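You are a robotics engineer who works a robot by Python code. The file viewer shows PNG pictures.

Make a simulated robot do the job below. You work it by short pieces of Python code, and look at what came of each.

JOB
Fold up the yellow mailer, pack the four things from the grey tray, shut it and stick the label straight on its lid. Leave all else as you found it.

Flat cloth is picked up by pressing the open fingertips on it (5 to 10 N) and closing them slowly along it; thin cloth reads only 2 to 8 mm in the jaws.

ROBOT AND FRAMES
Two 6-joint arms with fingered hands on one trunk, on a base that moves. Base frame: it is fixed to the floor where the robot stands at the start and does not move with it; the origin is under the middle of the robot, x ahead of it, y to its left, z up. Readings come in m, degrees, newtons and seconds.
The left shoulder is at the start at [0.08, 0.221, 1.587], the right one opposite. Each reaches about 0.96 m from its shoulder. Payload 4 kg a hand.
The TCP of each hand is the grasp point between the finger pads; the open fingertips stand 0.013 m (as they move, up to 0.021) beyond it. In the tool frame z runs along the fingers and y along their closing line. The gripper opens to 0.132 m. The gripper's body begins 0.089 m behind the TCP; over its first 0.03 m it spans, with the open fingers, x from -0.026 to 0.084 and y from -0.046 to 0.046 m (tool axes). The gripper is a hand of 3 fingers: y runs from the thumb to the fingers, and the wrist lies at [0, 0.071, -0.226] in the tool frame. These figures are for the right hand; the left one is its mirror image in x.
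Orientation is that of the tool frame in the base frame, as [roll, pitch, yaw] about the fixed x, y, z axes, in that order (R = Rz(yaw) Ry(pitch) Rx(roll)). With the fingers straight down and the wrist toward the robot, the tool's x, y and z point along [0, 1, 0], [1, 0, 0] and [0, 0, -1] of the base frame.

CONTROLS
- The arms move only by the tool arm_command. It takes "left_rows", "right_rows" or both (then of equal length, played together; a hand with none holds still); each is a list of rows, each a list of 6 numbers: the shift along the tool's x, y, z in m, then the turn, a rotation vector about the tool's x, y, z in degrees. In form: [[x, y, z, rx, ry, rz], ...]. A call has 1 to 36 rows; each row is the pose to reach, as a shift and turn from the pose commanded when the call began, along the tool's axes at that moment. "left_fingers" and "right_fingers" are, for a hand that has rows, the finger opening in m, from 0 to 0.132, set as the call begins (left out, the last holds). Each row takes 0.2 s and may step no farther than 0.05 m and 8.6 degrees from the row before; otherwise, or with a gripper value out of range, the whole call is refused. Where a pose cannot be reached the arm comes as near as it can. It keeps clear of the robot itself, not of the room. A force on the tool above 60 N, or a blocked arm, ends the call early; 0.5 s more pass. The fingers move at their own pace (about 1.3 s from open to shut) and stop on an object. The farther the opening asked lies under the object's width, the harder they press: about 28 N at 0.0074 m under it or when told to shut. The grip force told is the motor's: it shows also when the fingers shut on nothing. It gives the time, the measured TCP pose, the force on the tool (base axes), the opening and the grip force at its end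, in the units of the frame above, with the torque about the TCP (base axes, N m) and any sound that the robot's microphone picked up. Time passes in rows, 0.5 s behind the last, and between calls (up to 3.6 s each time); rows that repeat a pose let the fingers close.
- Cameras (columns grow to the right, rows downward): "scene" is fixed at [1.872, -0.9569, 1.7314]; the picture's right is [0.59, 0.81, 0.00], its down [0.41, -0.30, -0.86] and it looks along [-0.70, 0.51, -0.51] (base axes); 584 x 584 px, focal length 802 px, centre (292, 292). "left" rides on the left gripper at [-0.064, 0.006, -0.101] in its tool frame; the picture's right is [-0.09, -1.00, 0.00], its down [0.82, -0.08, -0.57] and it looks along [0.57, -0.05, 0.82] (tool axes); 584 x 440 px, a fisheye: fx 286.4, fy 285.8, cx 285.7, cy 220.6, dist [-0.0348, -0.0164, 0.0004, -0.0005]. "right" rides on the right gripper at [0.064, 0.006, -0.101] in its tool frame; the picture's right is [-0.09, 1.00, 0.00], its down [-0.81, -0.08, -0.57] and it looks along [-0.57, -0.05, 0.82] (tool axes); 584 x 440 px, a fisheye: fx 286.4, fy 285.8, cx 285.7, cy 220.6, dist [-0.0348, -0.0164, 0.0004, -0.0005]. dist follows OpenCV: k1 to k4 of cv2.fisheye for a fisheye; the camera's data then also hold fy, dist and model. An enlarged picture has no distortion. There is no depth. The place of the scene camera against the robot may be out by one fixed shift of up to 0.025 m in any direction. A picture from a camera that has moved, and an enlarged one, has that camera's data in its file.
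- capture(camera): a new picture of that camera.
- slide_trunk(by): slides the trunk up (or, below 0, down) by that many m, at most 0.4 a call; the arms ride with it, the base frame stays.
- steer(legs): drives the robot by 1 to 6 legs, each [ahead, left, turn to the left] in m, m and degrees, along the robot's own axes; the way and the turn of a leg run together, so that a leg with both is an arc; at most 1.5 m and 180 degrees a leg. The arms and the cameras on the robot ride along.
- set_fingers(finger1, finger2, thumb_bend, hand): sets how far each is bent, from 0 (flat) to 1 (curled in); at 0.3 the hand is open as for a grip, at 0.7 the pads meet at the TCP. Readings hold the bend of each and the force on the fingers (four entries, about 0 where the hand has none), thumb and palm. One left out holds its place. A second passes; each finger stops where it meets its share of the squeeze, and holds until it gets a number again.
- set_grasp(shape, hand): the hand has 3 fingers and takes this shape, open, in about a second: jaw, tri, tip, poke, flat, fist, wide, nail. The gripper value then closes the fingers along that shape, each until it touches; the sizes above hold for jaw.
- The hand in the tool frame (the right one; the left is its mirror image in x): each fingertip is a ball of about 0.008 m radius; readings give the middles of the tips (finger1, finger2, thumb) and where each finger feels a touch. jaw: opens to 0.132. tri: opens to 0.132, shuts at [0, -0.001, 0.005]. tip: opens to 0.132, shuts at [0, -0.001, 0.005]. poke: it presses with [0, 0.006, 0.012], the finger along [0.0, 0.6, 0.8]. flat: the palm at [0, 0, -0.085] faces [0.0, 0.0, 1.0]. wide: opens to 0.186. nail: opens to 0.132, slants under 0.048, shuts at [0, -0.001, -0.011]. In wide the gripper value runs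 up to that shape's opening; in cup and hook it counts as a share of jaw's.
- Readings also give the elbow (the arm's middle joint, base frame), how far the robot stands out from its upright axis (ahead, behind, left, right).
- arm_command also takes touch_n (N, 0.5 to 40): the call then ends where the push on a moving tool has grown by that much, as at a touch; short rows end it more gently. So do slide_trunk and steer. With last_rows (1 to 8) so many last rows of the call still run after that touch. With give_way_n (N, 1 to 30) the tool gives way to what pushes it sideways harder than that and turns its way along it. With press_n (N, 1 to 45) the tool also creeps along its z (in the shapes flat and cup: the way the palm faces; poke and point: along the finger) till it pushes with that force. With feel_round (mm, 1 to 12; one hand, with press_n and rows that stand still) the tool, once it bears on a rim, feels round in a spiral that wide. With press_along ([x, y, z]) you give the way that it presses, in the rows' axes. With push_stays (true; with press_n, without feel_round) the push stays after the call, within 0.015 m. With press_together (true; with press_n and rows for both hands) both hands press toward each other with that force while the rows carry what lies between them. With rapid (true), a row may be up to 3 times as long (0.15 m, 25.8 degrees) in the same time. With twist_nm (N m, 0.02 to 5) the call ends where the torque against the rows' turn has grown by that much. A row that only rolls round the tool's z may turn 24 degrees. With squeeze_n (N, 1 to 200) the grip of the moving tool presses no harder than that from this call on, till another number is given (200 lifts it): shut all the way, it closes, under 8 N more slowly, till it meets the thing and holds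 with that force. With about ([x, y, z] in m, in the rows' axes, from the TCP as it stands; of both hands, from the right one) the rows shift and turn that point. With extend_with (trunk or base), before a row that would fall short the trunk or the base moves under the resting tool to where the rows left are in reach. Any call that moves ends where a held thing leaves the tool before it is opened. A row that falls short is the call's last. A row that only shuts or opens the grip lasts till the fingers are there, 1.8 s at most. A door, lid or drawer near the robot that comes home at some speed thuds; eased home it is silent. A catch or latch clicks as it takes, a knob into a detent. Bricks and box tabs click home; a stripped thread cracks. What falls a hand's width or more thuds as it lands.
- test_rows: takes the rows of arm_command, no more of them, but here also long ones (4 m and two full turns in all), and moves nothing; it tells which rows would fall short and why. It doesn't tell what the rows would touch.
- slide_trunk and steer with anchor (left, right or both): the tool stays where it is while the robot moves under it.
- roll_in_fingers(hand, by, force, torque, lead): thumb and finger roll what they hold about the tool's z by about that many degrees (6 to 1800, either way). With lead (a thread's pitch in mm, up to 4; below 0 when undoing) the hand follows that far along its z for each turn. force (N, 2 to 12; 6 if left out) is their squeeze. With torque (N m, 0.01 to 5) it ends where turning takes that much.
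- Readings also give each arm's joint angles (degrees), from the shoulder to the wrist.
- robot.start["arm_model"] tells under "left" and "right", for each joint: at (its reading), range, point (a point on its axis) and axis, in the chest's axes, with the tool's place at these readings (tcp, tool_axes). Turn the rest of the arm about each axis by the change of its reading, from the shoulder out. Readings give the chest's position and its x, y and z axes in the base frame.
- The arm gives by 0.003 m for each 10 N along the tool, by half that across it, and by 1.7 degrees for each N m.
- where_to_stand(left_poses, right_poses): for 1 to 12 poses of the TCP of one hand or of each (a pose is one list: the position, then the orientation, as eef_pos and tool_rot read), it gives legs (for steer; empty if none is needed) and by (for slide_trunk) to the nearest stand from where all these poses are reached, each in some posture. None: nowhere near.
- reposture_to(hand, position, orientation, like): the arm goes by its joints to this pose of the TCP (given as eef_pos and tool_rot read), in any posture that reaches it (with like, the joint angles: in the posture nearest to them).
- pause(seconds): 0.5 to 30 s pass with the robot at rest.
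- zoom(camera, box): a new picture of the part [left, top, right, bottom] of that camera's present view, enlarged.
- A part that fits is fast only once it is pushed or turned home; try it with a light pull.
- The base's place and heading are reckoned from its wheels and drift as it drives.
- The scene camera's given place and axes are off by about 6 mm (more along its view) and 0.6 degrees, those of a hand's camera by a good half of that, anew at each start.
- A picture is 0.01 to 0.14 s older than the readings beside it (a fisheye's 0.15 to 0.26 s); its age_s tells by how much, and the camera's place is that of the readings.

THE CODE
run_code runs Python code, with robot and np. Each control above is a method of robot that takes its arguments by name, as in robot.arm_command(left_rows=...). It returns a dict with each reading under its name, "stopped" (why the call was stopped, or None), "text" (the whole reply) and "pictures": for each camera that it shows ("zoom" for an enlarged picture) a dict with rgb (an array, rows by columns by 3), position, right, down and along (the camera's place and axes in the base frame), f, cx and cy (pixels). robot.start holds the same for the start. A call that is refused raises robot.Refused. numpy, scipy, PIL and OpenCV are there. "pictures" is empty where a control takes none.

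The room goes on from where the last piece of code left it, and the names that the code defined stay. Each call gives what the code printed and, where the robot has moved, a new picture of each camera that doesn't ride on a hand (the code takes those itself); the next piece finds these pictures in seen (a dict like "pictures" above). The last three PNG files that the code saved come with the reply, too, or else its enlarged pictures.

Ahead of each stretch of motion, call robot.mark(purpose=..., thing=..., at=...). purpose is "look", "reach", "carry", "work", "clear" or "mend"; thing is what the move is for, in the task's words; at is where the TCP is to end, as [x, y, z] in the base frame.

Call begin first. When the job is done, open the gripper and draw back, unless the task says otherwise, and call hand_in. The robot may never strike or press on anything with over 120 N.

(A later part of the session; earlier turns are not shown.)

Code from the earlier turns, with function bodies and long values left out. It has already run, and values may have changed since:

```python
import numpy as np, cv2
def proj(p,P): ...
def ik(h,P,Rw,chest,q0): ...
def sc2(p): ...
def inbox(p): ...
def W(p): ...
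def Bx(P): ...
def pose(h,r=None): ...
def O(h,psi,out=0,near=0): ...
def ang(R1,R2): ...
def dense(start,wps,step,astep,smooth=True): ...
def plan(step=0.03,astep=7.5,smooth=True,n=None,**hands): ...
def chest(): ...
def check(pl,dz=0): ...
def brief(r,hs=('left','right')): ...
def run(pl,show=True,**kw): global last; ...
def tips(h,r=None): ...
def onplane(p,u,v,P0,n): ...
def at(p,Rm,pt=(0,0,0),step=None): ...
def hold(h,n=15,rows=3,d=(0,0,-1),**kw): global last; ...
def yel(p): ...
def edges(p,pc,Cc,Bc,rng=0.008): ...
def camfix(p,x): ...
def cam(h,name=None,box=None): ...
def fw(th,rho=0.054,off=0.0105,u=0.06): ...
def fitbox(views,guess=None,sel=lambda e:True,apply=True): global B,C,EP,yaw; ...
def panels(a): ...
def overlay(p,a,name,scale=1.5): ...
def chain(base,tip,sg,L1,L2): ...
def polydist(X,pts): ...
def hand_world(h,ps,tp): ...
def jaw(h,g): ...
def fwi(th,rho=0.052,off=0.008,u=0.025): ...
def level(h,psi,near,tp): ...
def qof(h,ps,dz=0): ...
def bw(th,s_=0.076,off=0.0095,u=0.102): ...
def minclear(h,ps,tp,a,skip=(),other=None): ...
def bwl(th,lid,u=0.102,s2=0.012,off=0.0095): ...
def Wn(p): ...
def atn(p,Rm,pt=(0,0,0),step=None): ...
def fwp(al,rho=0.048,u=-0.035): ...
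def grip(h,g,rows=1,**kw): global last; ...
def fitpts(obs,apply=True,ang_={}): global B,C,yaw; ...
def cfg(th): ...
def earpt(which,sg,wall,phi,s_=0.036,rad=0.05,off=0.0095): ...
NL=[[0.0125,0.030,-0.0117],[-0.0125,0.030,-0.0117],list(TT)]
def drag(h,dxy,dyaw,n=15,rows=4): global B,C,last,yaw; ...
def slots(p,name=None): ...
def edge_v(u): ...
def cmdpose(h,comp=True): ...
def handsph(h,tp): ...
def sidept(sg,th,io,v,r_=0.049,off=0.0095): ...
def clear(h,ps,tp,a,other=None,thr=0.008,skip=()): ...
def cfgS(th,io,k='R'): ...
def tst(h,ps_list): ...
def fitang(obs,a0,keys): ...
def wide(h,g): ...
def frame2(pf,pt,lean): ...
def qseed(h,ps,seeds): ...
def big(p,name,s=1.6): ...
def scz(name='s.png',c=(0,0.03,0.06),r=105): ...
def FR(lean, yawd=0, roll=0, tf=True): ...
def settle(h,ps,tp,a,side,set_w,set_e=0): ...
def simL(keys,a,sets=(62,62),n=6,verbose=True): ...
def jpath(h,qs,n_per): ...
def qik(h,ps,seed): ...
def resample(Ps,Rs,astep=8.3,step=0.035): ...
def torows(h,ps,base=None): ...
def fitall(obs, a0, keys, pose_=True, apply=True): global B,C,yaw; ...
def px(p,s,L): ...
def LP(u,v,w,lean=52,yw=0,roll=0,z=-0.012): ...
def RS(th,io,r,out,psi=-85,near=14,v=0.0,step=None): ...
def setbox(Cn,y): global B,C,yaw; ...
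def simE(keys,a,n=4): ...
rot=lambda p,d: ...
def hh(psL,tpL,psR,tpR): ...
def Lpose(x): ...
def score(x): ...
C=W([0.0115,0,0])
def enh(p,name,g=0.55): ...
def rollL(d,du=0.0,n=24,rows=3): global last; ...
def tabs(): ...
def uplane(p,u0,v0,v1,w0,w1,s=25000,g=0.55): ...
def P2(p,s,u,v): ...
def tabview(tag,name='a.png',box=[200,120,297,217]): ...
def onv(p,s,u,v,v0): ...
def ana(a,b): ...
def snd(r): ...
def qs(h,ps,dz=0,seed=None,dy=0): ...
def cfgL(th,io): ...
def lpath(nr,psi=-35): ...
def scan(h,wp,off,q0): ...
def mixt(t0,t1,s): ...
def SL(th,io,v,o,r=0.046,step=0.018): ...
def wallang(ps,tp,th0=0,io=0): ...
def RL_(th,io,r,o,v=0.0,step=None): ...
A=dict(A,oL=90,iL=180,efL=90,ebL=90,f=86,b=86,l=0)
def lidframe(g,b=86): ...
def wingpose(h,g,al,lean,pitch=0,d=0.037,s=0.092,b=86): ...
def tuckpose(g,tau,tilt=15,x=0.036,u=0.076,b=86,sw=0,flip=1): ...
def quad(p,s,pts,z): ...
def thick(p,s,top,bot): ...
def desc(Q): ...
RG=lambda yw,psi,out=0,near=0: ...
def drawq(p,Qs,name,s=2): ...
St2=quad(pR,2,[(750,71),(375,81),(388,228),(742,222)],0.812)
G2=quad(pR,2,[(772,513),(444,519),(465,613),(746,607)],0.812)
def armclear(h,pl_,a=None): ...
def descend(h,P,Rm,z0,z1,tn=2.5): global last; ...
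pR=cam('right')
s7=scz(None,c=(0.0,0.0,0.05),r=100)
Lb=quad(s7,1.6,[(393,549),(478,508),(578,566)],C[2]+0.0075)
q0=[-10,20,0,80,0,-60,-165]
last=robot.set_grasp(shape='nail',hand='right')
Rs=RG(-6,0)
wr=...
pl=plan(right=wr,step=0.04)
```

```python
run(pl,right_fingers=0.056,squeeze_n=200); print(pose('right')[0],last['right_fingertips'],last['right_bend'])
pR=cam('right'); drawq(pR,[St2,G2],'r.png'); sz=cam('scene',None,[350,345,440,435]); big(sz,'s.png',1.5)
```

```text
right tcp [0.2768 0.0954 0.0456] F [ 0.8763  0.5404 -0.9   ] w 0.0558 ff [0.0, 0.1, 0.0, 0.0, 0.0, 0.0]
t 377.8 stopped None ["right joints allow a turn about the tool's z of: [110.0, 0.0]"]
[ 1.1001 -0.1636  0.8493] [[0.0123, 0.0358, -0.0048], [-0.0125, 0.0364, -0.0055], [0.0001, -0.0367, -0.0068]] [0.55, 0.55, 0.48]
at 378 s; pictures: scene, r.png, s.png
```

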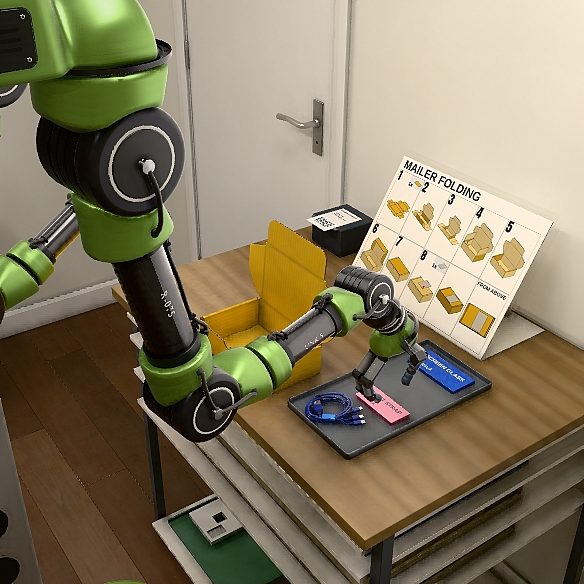

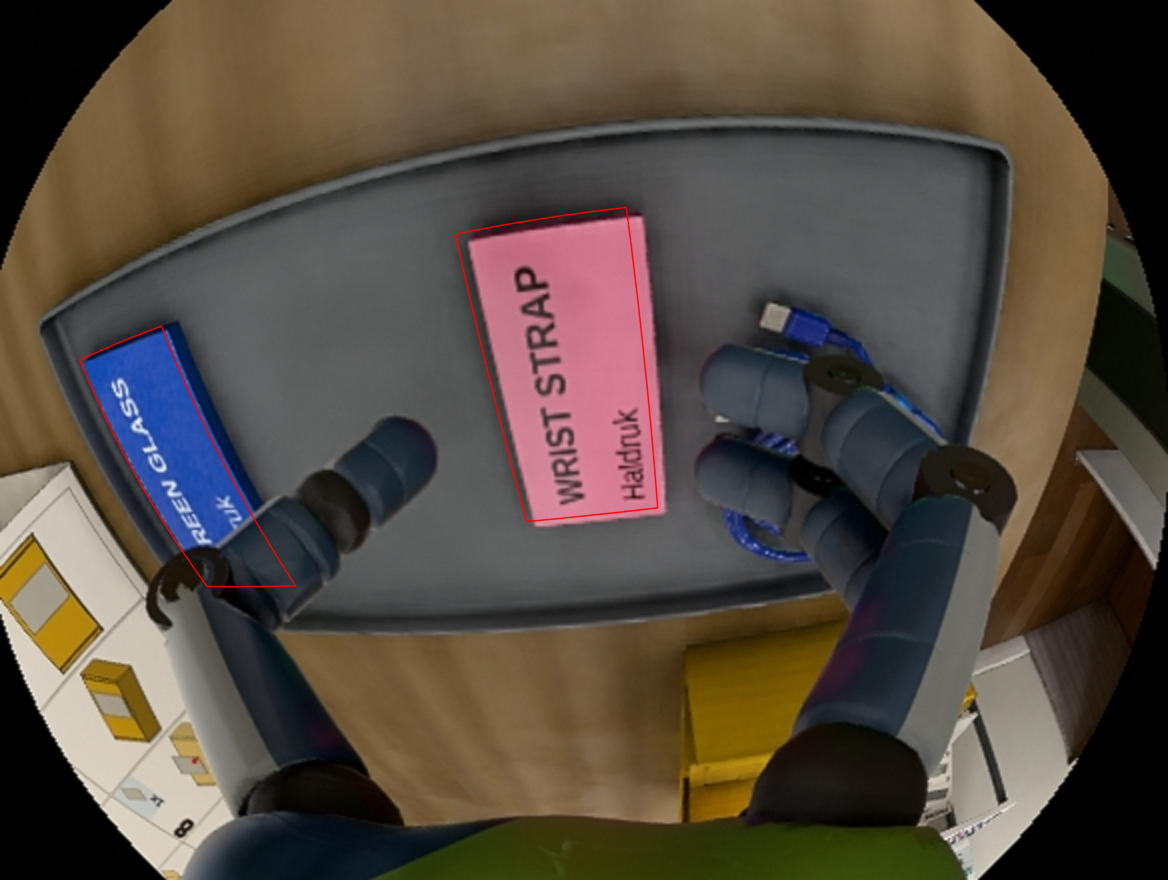

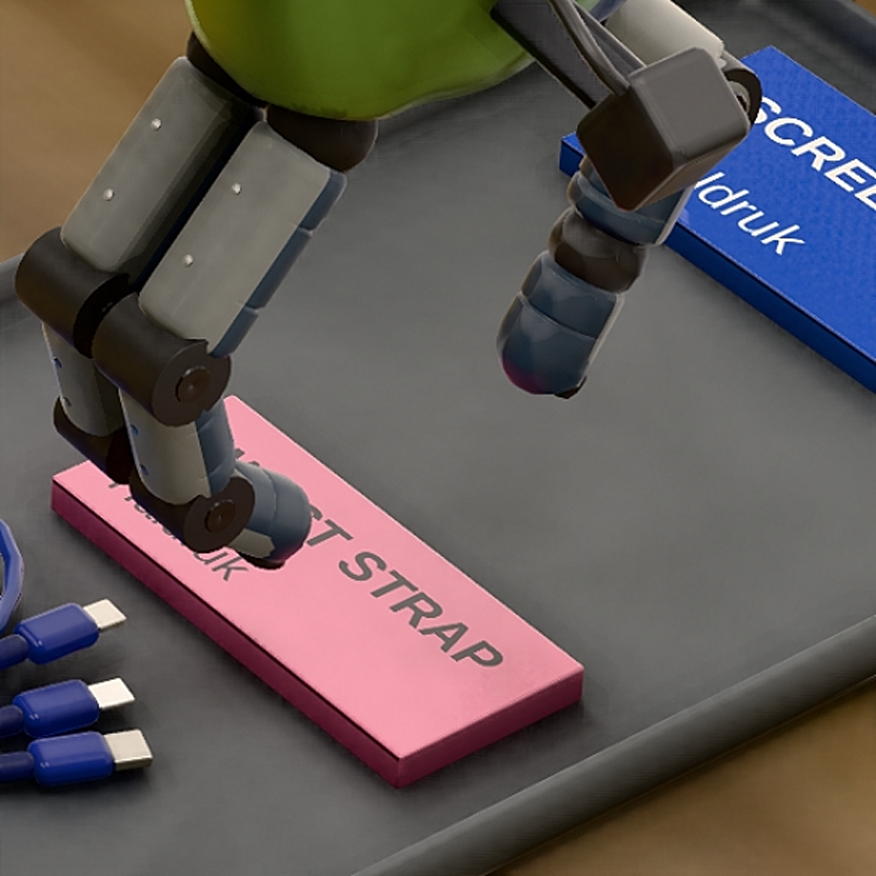

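```python
for z in (0.810,0.812,0.814): print(z,desc(quad(pR,2,[(665,513),(642,215),(469,241),(535,527)],z)))
St3=quad(pR,2,[(665,513),(642,215),(469,241),(535,527)],0.812); c_,L_,W_,yw_=desc(St3)
e_=np.array([np.cos(np.radians(yw_)),np.sin(np.radians(yw_)),0]); Ps=St3.mean(0)+e_*0.016
Rs=RG(-4.5,0); print(Ps,qs('right',(np.r_[Ps[:2],0.81],Rs)))
P0,R0=pose('right'); dP=np.array([1.101,-0.166,0.85])-P0; print('cmd-meas',dP)
pl=plan(right=[(np.r_[Ps[:2],0.832],Rs,0.009),(np.r_[Ps[:2],0.818],Rs,0.007)])
run(pl,right_fingers=0.050); P0,R0=pose('right'); print(P0,last['right_fingertips'])
pR=cam('right'); drawq(pR,[St3],'r.png'); sz=cam('scene',None,[350,355,430,435]); big(sz,'s.png',1.5)
```

```text
0.81 (array([ 1.0805, -0.1664,  0.81  ]), np.float64(0.1036), np.float64(0.0463), np.float64(-3.9))
0.812 (array([ 1.0816, -0.1667,  0.812 ]), np.float64(0.1022), np.float64(0.0457), np.float64(-3.9))
0.814 (array([ 1.0828, -0.1669,  0.814 ]), np.float64(0.1008), np.float64(0.0451), np.float64(-3.9))
[ 1.0976 -0.1678  0.812 ] (array([  18.,   14.,    0.,   58.,   18.,  -34., -207.]), np.float64(0.0), -35)
cmd-meas [ 0.0009 -0.0024  0.0007]
right tcp [0.2746 0.0896 0.0156] F [ 0.0999  0.0045 -0.9   ] w 0.0502 ff [0.1, 0.0, 0.0, 0.1, 0.0, 0.1]
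t 379.1 stopped None ["right joints allow a turn about the tool's z of: [120.0, 0.0]"]
[ 1.0976 -0.1693  0.8193] [[0.0118, 0.0336, -0.0094], [-0.0123, 0.0329, -0.0092], [0.0, -0.034, -0.01]]
at 379 s; pictures: scene, r.png, s.png
```

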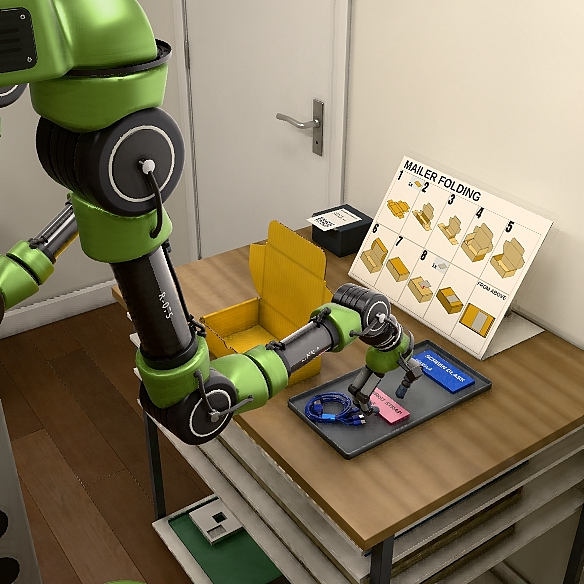

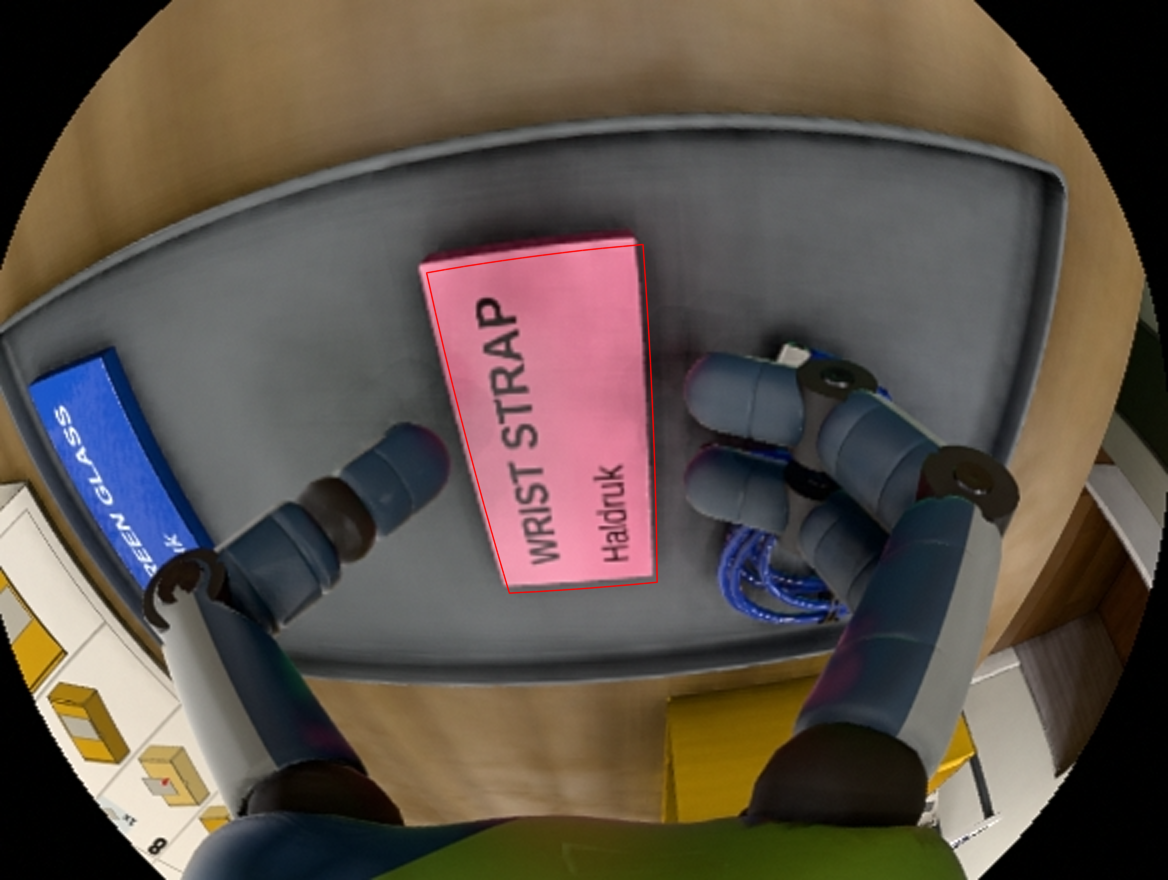

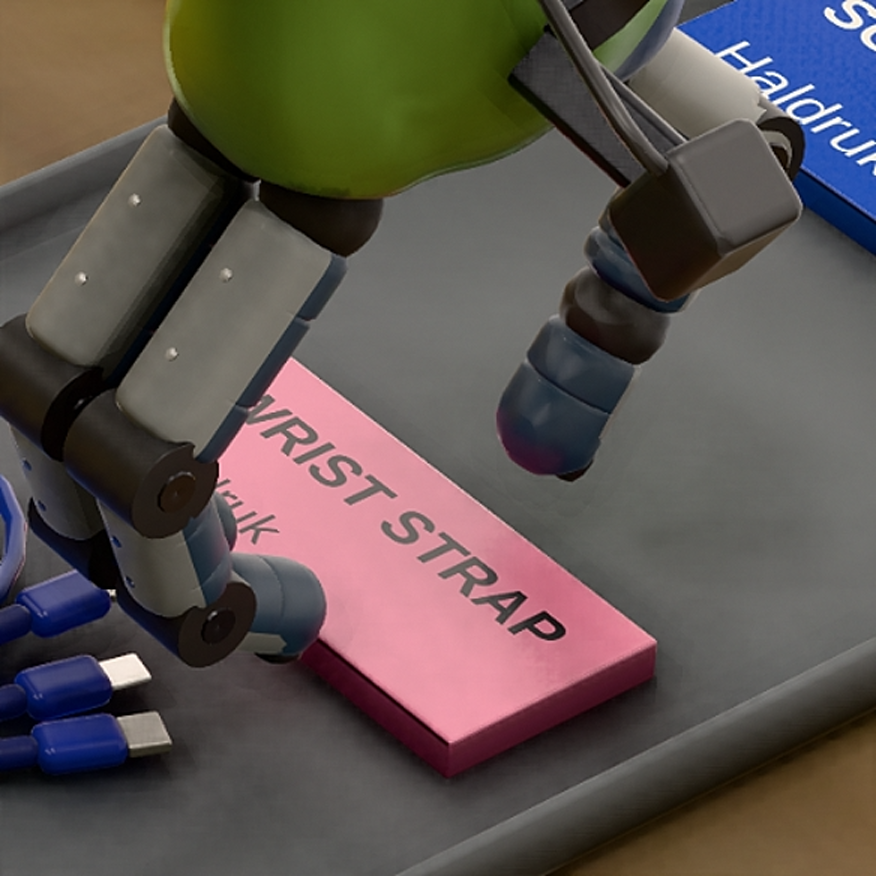

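```python
Q=quad(pR,2,[(653,576),(637,239),(419,263),(505,587)],0.8125); P0,R0=pose('right'); Qt=(Q-P0)@R0; print(np.round(Qt,4))
f=lambda a,b:a[1]+(b[1]-a[1])*(0-a[0])/(b[0]-a[0]); yc=(f(Qt[0],Qt[1])+f(Qt[3],Qt[2]))/2; print('centre y',yc)
dy=float(yc+0.0004)
last=robot.arm_command(right_rows=[[0,dy,0.003,0,0,0],[0,dy,0.007,0,0,0],[0,dy,0.010,0,0,0],[0,dy,0.013,0,0,0],[0,dy,0.016,0,0,0],[0,dy,0.018,0,0,0]],touch_n=2.5); brief(last,['right'])
P0,R0=pose('right'); print([np.round(P0+R0@t,4) for t in last['right_fingertips']],last.get('right_touch'))
pR=cam('right',None,[180,130,420,330]); big(pR,'r.png',1.5); sz=cam('scene',None,[355,375,415,435]); big(sz,'s.png',1.5)
```

```text
[[-0.0634  0.021   0.0071]
 [ 0.0369  0.0197  0.0065]
 [ 0.0369 -0.0258  0.0067]
 [-0.0643 -0.0241  0.0072]]
centre y -0.0024889724730888605
right tcp [0.2745 0.0907 0.0004] F [ 0.1181 -0.395   0.7   ] w 0.0498 ff [0.0, 0.0, 0.1, 0.0, 0.8, 0.1]
t 380.9 stopped stopped in row 6 (right hand): the force on the tool changed by as much as was asked; the commanded pose now lies on the row's line, as far along as the tool got ["right joints allow a turn about the tool's z of: [130.0, 0.0]", "stopped in row 6 (right hand): the force on the tool changed by as much as was asked; the commanded pose now lies on the row's line, as far along as the tool got"]
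[array([ 1.1067, -0.2027,  0.8133]), array([ 1.0826, -0.2002,  0.8138]), array([ 1.1004, -0.1343,  0.8142])] [None, None, [0.0035, -0.035, 0.0002]]
at 381 s; pictures: scene, r.png, s.png
```

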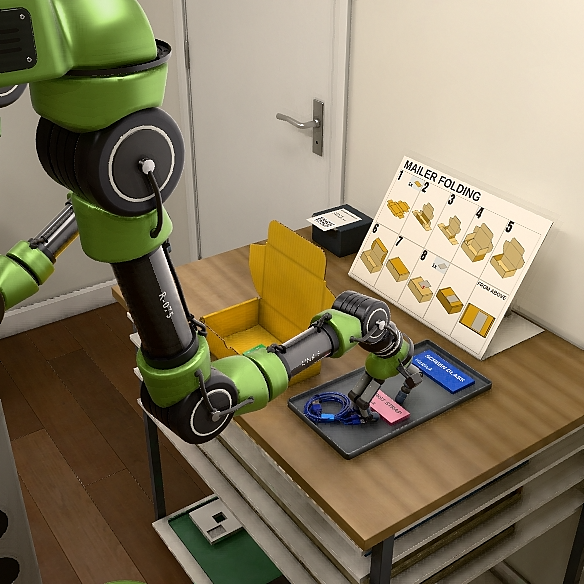

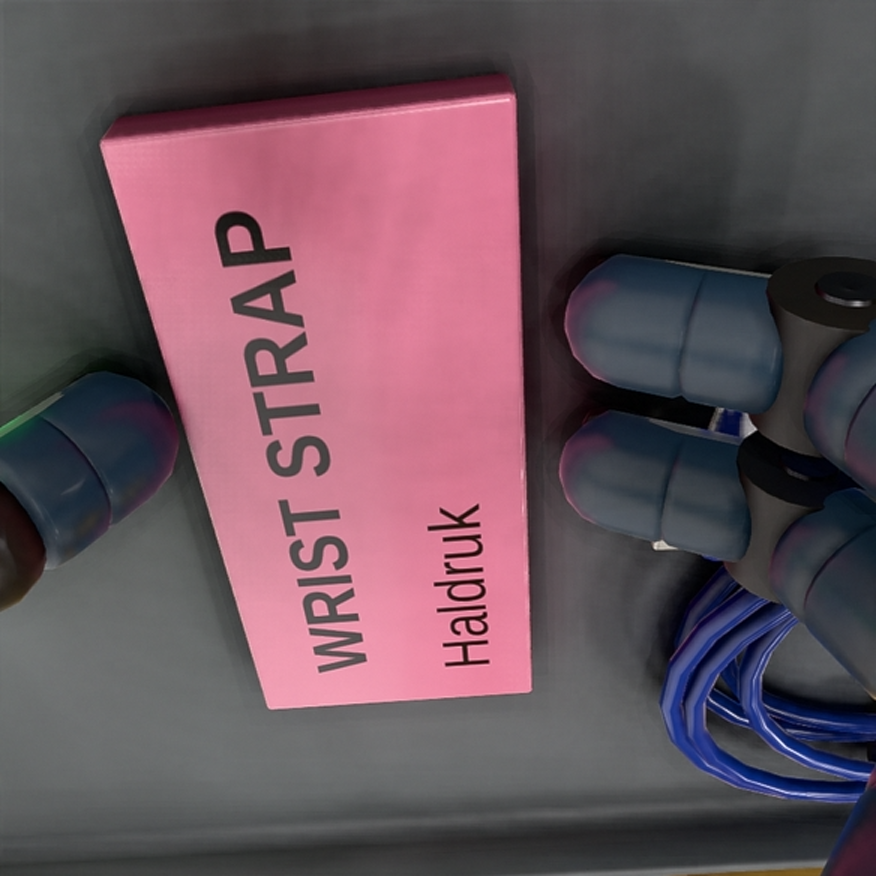

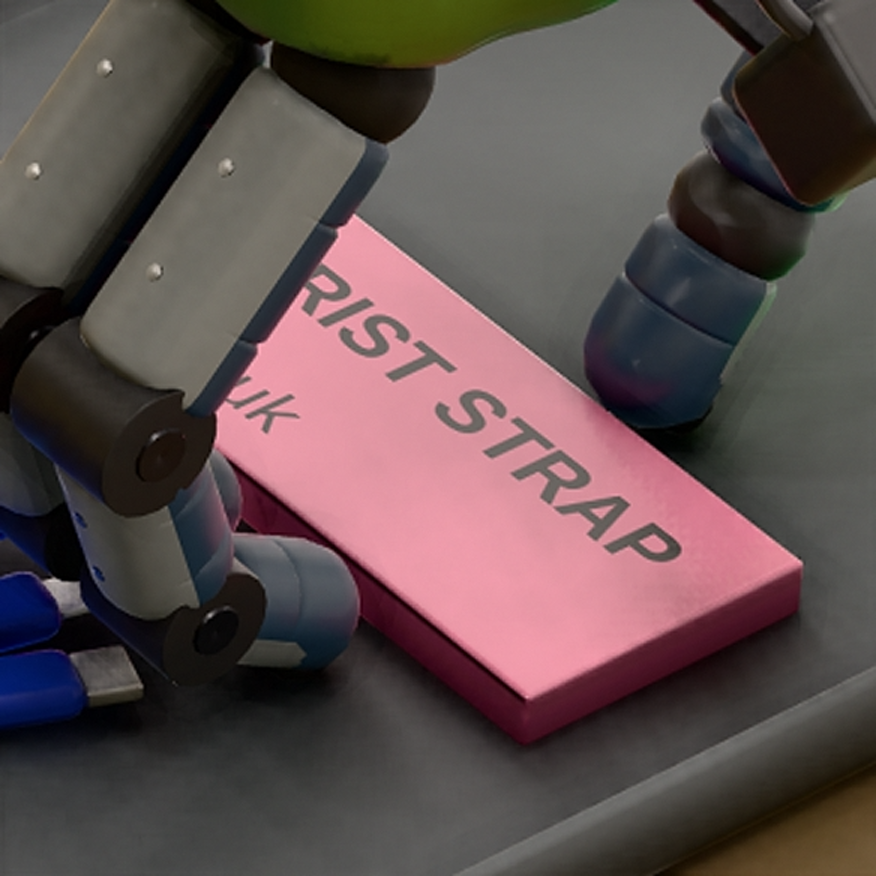

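```python
import linecache, inspect, re
keys=[k for k in linecache.cache if k.startswith('code')]
print(len(keys), keys[-5:])
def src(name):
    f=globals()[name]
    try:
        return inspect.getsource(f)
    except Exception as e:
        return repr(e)
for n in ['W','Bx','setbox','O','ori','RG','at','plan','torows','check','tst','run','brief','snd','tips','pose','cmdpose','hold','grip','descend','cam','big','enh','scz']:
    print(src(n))
```

```text
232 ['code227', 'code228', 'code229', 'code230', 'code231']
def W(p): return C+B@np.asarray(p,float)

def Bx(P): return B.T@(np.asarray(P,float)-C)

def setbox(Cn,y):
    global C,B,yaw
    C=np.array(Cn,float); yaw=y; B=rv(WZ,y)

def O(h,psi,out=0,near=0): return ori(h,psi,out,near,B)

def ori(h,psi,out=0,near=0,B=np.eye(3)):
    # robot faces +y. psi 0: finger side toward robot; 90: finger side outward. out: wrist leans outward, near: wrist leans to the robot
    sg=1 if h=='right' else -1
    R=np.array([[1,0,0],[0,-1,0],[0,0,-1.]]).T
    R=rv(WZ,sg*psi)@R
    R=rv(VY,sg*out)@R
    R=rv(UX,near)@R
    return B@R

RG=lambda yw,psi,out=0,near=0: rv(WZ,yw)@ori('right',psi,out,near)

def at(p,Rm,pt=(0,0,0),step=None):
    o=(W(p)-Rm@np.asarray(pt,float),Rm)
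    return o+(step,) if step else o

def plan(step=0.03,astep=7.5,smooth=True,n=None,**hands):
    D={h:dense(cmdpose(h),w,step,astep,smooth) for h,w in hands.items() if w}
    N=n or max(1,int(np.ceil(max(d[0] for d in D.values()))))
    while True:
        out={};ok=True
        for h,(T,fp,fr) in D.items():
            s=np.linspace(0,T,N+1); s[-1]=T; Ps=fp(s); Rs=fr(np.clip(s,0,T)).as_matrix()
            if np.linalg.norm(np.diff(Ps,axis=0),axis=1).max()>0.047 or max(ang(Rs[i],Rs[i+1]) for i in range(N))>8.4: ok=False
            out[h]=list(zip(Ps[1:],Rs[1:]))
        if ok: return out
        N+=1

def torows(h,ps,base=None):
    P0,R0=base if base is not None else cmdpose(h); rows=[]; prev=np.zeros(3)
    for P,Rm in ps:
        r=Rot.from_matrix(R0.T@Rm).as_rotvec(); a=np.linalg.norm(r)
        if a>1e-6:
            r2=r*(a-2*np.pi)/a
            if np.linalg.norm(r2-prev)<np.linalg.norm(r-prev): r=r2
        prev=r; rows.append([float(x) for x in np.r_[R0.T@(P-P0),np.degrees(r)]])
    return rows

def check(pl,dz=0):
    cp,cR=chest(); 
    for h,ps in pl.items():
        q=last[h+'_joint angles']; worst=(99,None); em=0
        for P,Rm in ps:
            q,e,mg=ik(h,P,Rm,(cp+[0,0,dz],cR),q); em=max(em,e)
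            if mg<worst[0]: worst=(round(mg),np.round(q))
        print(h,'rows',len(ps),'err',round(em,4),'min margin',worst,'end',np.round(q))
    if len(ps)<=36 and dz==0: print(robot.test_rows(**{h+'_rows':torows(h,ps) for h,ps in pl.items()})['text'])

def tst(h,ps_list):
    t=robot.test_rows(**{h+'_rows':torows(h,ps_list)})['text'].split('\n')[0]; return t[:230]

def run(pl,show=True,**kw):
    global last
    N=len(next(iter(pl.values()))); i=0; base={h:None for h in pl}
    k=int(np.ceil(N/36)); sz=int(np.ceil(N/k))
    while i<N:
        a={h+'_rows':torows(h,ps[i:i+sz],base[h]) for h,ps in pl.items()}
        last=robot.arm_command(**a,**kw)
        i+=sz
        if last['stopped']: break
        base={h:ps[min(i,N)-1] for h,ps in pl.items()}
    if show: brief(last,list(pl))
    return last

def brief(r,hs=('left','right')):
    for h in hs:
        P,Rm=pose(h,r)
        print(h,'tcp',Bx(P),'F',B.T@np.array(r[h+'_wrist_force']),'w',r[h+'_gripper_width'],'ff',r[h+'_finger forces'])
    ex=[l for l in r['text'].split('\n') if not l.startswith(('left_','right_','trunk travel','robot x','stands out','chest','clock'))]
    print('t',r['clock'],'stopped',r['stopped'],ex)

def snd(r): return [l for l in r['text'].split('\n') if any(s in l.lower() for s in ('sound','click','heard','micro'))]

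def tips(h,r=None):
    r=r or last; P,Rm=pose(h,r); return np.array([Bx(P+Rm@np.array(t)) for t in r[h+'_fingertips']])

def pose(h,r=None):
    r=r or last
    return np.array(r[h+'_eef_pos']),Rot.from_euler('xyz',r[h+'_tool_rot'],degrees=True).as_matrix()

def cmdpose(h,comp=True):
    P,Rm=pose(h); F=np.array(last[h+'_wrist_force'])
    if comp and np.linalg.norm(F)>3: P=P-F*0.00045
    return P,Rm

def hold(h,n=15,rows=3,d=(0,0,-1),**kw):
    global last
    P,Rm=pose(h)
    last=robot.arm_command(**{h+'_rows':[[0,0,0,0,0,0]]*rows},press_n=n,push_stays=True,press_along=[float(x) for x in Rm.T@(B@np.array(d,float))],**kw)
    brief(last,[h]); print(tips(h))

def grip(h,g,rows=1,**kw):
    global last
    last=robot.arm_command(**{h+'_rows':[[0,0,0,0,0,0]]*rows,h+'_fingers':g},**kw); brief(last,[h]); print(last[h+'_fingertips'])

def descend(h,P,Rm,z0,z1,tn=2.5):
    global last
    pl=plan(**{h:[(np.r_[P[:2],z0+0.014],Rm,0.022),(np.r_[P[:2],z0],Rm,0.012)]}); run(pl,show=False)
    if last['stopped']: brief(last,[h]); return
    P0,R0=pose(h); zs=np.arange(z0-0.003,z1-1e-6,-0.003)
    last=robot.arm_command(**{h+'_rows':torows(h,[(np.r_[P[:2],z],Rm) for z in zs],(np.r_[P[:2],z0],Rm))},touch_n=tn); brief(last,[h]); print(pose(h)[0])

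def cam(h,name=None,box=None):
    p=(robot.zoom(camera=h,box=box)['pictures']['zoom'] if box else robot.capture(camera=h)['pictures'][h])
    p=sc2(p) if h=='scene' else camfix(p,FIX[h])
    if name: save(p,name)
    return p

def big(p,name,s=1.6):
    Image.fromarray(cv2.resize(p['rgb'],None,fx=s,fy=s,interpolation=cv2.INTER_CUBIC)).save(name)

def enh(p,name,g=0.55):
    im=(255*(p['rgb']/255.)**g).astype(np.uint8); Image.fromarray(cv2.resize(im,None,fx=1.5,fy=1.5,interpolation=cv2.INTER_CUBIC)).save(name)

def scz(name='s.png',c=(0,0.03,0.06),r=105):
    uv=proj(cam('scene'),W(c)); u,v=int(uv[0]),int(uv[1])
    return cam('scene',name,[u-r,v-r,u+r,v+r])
at 381 s; pictures: none, as the robot has not moved
```

```python
p=cam('right'); big(p,'r.png')
s=cam('scene'); 
uv=proj(s,[1.0,-0.17,0.82]); u,v=int(uv[0]),int(uv[1])
z=cam('scene','s.png',[u-130,v-130,u+130,v+130])
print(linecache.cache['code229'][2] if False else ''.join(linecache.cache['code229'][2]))
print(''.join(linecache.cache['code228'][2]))
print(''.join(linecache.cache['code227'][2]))
```

```text
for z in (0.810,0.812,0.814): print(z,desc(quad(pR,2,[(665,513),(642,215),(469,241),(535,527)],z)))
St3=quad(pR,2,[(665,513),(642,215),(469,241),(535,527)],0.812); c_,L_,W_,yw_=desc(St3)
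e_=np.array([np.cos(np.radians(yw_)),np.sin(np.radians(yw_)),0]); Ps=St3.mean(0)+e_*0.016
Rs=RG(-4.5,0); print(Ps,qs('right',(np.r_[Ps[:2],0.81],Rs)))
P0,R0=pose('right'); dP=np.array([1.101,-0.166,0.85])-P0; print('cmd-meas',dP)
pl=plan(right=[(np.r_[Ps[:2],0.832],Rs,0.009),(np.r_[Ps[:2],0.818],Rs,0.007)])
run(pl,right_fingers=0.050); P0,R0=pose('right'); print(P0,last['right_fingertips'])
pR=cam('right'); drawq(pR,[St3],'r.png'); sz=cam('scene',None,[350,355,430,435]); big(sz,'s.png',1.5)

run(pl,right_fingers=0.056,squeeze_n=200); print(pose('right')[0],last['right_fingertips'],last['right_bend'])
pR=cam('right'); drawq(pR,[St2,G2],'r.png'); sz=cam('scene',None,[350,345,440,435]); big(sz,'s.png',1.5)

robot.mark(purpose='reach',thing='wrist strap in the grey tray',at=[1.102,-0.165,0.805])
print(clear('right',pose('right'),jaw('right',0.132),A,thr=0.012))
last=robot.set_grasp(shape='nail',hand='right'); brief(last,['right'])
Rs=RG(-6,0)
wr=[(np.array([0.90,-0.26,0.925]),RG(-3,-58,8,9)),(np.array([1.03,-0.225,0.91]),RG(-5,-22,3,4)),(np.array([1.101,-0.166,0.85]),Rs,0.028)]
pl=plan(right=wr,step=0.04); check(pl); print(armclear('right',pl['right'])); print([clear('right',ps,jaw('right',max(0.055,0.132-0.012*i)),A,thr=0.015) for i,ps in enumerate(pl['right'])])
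at 381 s; pictures: r.png, s.png
```

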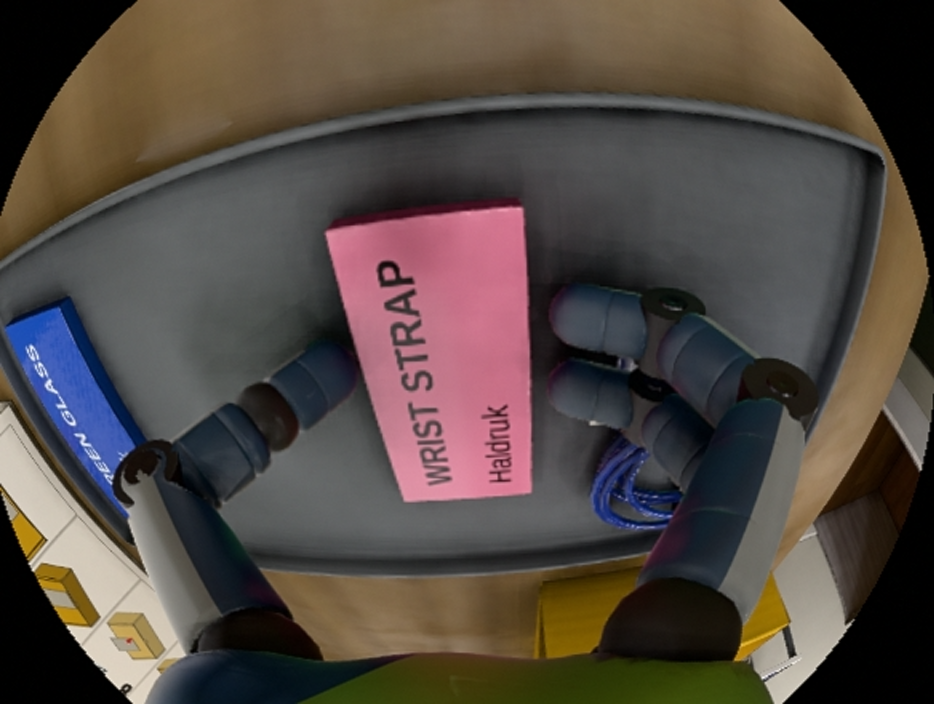

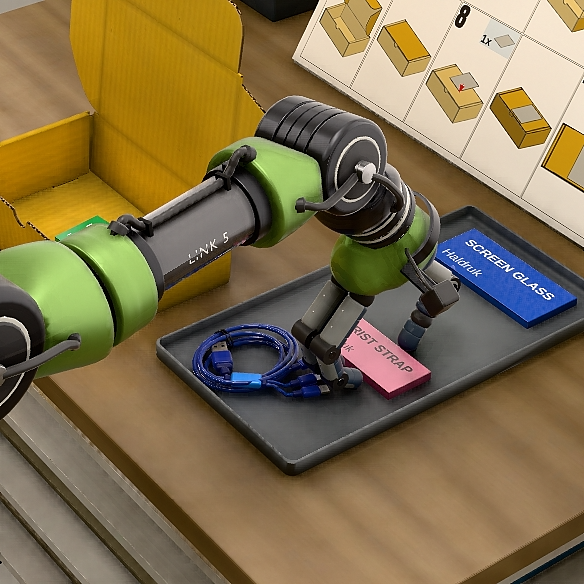

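```python
robot.mark(purpose='reach',thing='wrist strap in the grey tray',at=[1.098,-0.168,0.803])
last=robot.arm_command(right_rows=[[0,0,0,0,0,0]]*3,press_n=3); brief(last,['right']); print(pose('right')[0],last['right_fingertips'])
last=robot.arm_command(right_rows=[[0,0,0,0,0,0]]*4,right_fingers=0.0,squeeze_n=5,press_n=3); brief(last,['right']); print(pose('right')[0],last['right_fingertips'],last['right_touch'],last['right_bend'])
p=cam('right'); big(p,'r.png')
```

```text
right tcp [ 0.2741  0.0911 -0.    ] F [0.4768 0.5222 2.5   ] w 0.0495 ff [0.0, 0.2, 0.1, 0.0, 1.8, 0.0]
t 381.8 stopped None ["right joints allow a turn about the tool's z of: [130.0, 0.0]"]
[ 1.0972 -0.1678  0.8037] [[0.0118, 0.0336, -0.0094], [-0.0124, 0.0331, -0.0098], [0.0003, -0.0335, -0.0101]]
right tcp [ 0.2741  0.0914 -0.0033] F [-0.9626 -0.8446  3.4   ] w 0.0408 ff [2.7, 2.5, 0.0, 0.0, 7.1, 0.0]
t 384.6 stopped None ["right joints allow a turn about the tool's z of: [130.0, 0.0]"]
[ 1.0972 -0.1675  0.8004] [[0.0114, 0.0287, -0.0107], [-0.0121, 0.0279, -0.0107], [0.0, -0.0285, -0.0121]] [[0.0115, 0.0213, -0.0101], [-0.0122, 0.0222, -0.0097], [0.0006, -0.0253, -0.0072]] [0.62, 0.62, 0.48]
at 385 s; pictures: scene, r.png
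```

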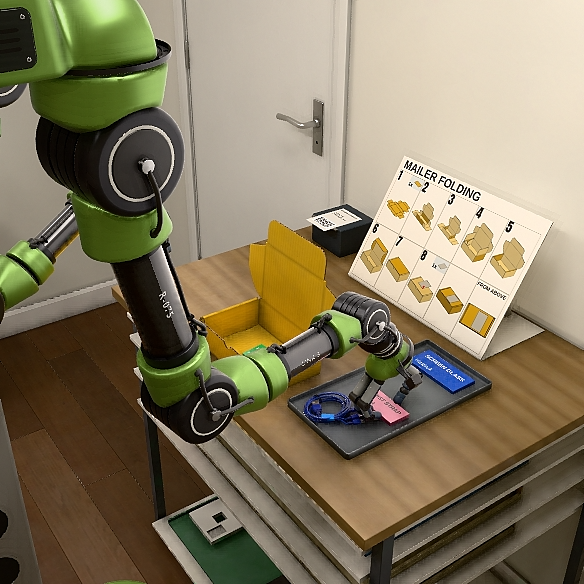

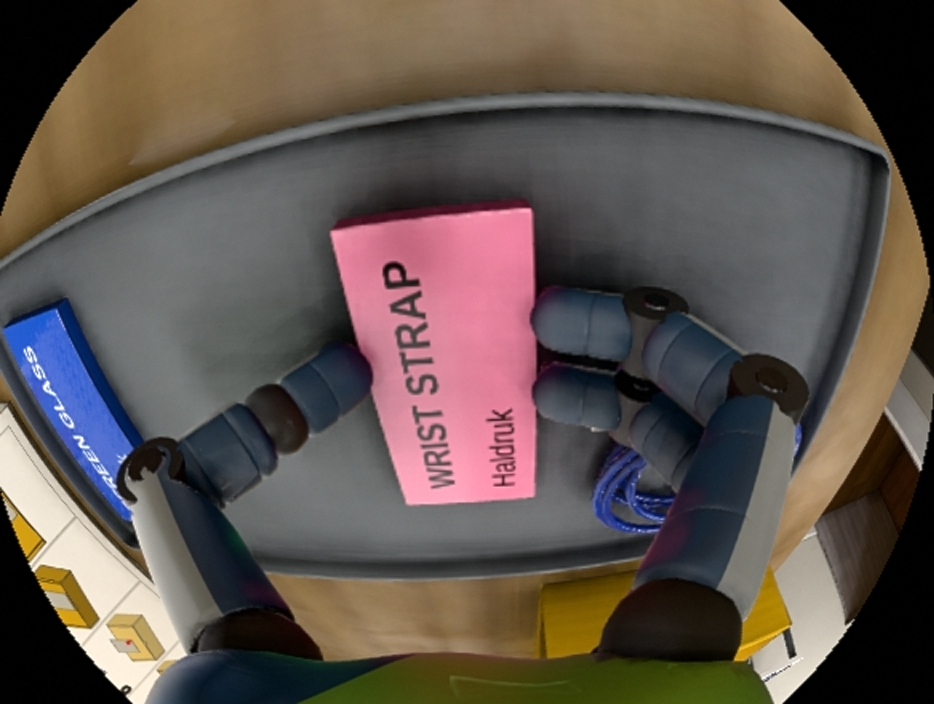

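```python
robot.mark(purpose='carry',thing='wrist strap',at=[0.83,-0.245,0.815])
P0,R0=pose('right')
pl={'right':[(P0+[0,0,z],R0) for z in (0.006,0.014,0.022)]}
run(pl); print(pose('right')[0],last['right_fingertips'],last['right_touch'],last['right_bend'])
p=cam('right'); big(p,'r.png'); sz=cam('scene',None,[340,345,440,445]); big(sz,'s.png',1.5)
```

```text
right tcp [0.2745 0.0903 0.0119] F [-0.6811 -0.4314 -0.2   ] w 0.0242 ff [0.0, 0.1, 0.1, 0.0, 0.0, 0.0]
t 385.7 stopped stopped in row 3 (right hand): the held thing left the tool; the commanded pose is now the measured one ["right joints allow a turn about the tool's z of: [120.0, 0.0]", 'stopped in row 3 (right hand): the held thing left the tool; the commanded pose is now the measured one']
Traceback (most recent call last):
  File "code235", line 4, in <module>
    run(pl); print(pose('right')[0],last['right_fingertips'],last['right_touch'],last['right_bend'])
                                                             ~~~~^^^^^^^^^^^^^^^
KeyError: 'right_touch'
at 386 s; pictures: scene
```

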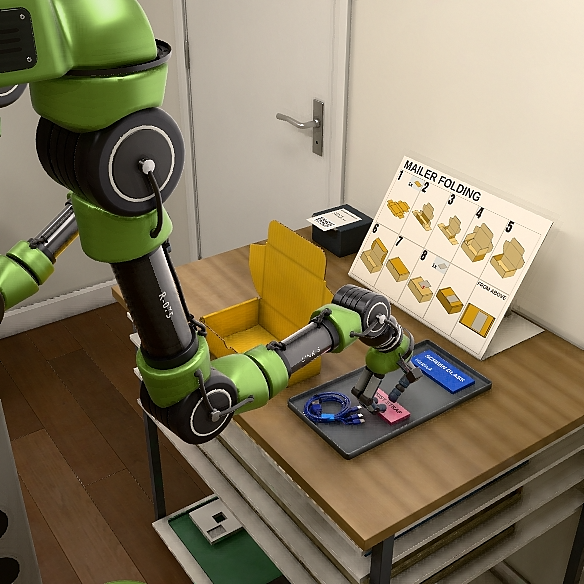

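```python
p=cam('right'); big(p,'r.png'); sz=cam('scene',None,[340,345,440,445]); big(sz,'s.png',1.5)
print(last['text'])
```

```text
clock: 385.7
left_eef_pos: [0.5998, -0.3198, 0.9591]
left_tool_rot: [-171.9, -14.4, 46.1]
left_wrist_force: [-0.5, 0.8, -0.4]
left_ft_torque: [0.03, 0.0, 0.02]
left_gripper_width: 0.0443
left_finger_force: 0.0
left_shape: wide
left_bend: [0.56, 0.56, 0.56]
left_finger forces: [0.0, 0.1, 0.1, 0.0, 0.0, 0.0]
left_fingertips: [[-0.0121, 0.0315, 0.0067], [0.0115, 0.0314, 0.0047], [-0.0002, -0.0303, 0.004]]
left_joint angles: [15.4, -21.9, 0.0, 136.2, -16.2, -67.1, -141.3]
left_elbow: [0.7144, -0.7498, 1.0621]
right_eef_pos: [1.0976, -0.1686, 0.8156]
right_tool_rot: [-179.9, 0.3, -4.6]
right_wrist_force: [-0.7, -0.4, -0.2]
right_ft_torque: [0.03, -0.02, 0.01]
right_gripper_width: 0.0242
right_finger_force: 0.1
right_shape: nail
right_bend: [0.67, 0.67, 0.48]
right_finger forces: [0.0, 0.1, 0.1, 0.0, 0.0, 0.0]
right_fingertips: [[0.0122, 0.021, -0.0094], [-0.0118, 0.0212, -0.0098], [0.0003, -0.0209, -0.0125]]
right_joint angles: [-6.8, 5.8, 0.0, 88.7, -7.5, -54.9, -168.0]
right_elbow: [1.1244, -0.5842, 1.0539]
right joints allow a turn about the tool's z of: [120.0, 0.0]
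trunk travel left (down, up): [-0.675, 0.165]
robot x, y, heading: [0.9057, -0.7317, 88.5]
stands out: [0.646, 0.29, 0.388, 0.3]
chest position: [0.9075, -0.7308, 1.4226]
chest axes: [[0.0278, 0.9996, -0.0015], [-0.9996, 0.0278, -0.0001], [0.0, 0.0015, 1.0]]
stopped in row 3 (right hand): the held thing left the tool; the commanded pose is now the measured one
at 386 s; pictures: r.png, s.png
```

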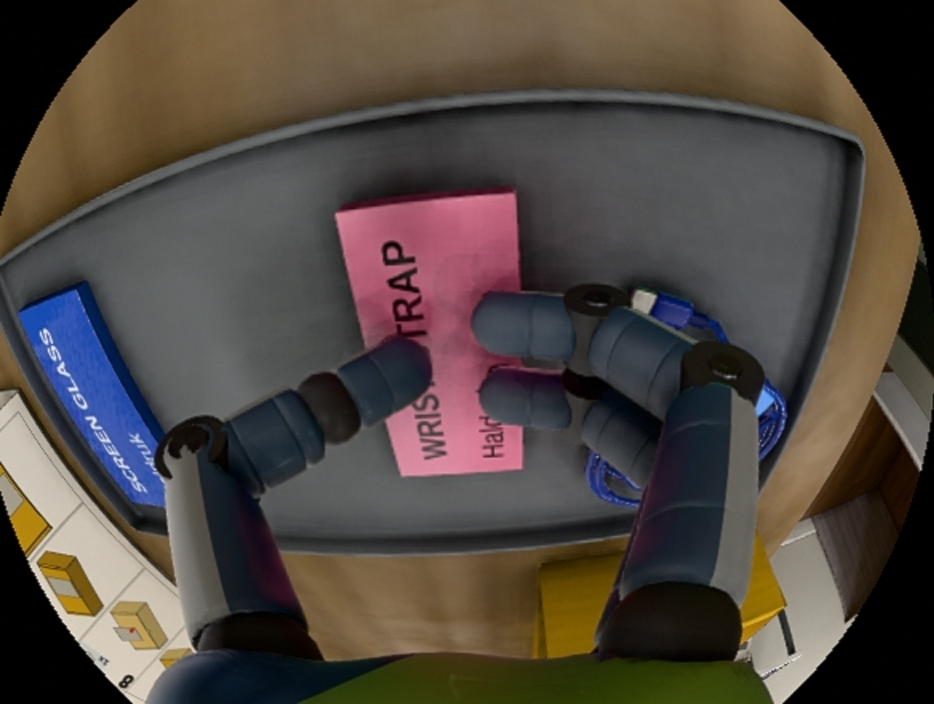

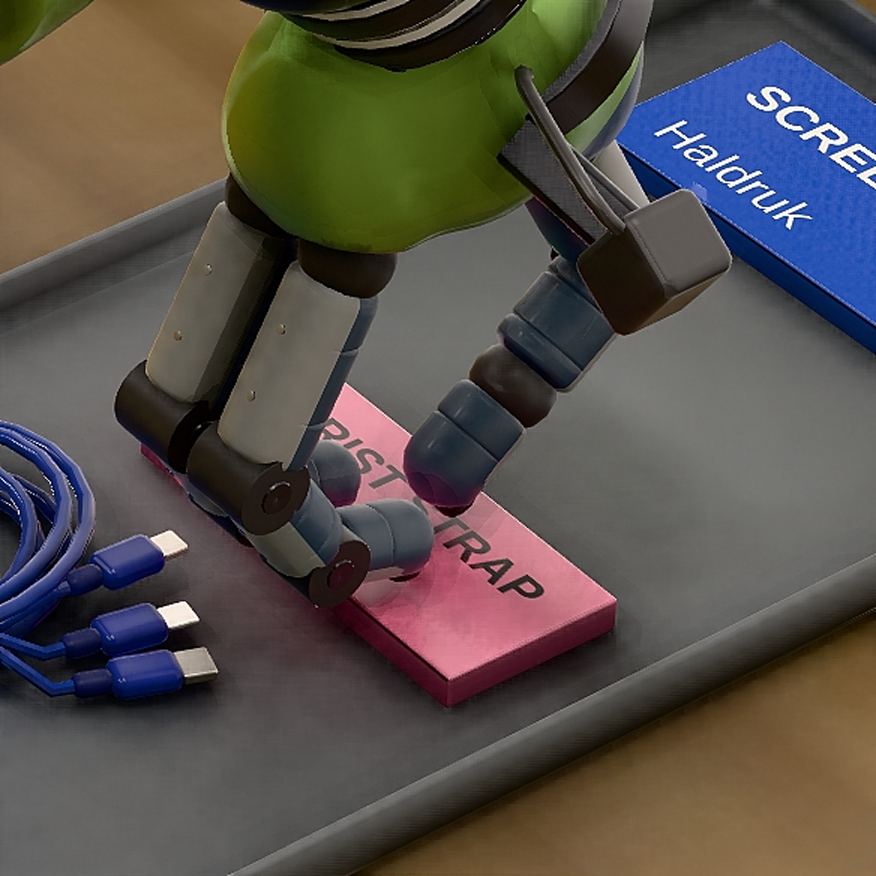

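```python
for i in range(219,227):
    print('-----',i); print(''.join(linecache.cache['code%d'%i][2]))
print(NL)
sz=cam('scene',None,[368,388,412,420]); big(sz,'s.png',1.6)
p=cam('right',None,[215,160,395,300]); big(p,'r.png',1.6)
```

```text
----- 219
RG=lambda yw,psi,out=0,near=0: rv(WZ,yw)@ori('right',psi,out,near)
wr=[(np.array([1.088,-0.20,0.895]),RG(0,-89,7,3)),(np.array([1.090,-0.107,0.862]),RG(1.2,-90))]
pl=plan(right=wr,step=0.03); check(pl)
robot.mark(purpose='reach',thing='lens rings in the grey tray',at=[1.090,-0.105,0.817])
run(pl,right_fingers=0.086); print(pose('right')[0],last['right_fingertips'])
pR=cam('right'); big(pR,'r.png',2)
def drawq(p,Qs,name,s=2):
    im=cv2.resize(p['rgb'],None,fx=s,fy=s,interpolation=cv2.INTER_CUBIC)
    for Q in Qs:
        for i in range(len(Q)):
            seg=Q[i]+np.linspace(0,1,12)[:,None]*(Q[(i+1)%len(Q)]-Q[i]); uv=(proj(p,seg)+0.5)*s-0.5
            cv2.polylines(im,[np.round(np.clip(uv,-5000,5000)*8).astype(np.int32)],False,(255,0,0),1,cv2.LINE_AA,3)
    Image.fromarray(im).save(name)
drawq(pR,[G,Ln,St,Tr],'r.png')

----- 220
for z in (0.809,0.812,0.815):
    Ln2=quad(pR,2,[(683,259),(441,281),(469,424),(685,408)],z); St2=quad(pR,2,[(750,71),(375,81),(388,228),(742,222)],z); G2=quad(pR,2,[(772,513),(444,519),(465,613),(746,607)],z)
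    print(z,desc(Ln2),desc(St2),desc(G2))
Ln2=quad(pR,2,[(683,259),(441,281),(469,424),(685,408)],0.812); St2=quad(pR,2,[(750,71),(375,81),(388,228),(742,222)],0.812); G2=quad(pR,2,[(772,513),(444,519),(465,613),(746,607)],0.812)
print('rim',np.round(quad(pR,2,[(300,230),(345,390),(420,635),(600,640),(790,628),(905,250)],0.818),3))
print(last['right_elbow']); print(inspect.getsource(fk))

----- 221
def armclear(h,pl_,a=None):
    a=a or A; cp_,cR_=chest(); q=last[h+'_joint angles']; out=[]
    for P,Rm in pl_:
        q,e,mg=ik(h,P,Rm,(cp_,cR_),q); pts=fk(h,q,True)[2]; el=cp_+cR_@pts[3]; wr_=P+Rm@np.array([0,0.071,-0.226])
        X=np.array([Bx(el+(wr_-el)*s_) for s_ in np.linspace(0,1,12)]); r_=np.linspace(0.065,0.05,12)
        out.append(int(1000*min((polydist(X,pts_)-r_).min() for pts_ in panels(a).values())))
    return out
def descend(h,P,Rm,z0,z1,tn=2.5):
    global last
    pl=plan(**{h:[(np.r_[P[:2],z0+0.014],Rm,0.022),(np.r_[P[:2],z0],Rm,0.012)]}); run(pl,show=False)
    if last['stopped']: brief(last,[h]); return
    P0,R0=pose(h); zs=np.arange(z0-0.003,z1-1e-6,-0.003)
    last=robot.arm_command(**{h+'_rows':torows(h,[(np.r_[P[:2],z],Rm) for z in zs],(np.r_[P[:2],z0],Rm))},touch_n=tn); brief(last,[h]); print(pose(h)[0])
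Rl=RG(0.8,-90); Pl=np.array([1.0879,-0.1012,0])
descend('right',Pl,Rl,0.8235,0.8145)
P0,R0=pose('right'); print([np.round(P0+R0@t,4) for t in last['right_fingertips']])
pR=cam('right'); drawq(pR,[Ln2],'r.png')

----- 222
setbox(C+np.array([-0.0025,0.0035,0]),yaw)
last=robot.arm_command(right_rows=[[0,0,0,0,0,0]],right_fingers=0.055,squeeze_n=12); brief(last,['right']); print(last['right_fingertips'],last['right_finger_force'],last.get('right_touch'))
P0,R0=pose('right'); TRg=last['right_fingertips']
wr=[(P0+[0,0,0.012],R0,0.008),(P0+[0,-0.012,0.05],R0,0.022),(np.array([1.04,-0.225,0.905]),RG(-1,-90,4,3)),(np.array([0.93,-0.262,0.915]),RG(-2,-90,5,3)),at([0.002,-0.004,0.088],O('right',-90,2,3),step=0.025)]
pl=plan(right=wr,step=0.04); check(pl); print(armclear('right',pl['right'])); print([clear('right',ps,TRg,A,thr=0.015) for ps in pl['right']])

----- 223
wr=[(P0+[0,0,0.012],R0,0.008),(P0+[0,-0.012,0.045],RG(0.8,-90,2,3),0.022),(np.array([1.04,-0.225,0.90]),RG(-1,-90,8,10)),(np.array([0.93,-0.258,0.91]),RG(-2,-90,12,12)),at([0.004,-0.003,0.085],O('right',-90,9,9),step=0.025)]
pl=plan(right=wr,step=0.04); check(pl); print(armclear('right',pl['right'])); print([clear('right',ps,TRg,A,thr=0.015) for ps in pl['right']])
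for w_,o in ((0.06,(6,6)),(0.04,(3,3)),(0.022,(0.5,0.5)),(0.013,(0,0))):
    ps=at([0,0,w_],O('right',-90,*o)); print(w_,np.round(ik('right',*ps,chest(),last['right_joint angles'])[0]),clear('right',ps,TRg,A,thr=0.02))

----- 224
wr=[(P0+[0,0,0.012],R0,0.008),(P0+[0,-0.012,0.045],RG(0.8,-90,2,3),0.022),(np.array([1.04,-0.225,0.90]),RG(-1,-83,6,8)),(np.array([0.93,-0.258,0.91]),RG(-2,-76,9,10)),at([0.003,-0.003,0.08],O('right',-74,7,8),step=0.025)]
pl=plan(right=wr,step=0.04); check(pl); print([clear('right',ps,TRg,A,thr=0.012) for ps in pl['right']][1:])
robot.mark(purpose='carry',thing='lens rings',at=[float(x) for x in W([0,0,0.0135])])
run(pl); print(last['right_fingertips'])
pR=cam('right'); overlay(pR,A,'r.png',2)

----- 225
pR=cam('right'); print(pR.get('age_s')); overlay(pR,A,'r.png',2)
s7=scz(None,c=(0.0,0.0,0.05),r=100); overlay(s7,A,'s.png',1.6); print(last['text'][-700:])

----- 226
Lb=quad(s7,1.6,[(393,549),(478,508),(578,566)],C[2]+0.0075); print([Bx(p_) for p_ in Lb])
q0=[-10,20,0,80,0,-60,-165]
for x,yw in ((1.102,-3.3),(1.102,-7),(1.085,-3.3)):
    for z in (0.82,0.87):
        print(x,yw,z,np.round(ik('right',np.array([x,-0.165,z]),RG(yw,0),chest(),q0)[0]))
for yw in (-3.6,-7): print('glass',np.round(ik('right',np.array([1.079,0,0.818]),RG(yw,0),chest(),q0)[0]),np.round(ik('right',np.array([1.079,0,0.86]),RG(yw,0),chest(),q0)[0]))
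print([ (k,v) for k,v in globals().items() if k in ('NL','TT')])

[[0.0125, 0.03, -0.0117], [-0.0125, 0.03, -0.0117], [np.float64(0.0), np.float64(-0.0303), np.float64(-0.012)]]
at 386 s; pictures: s.png, r.png
```

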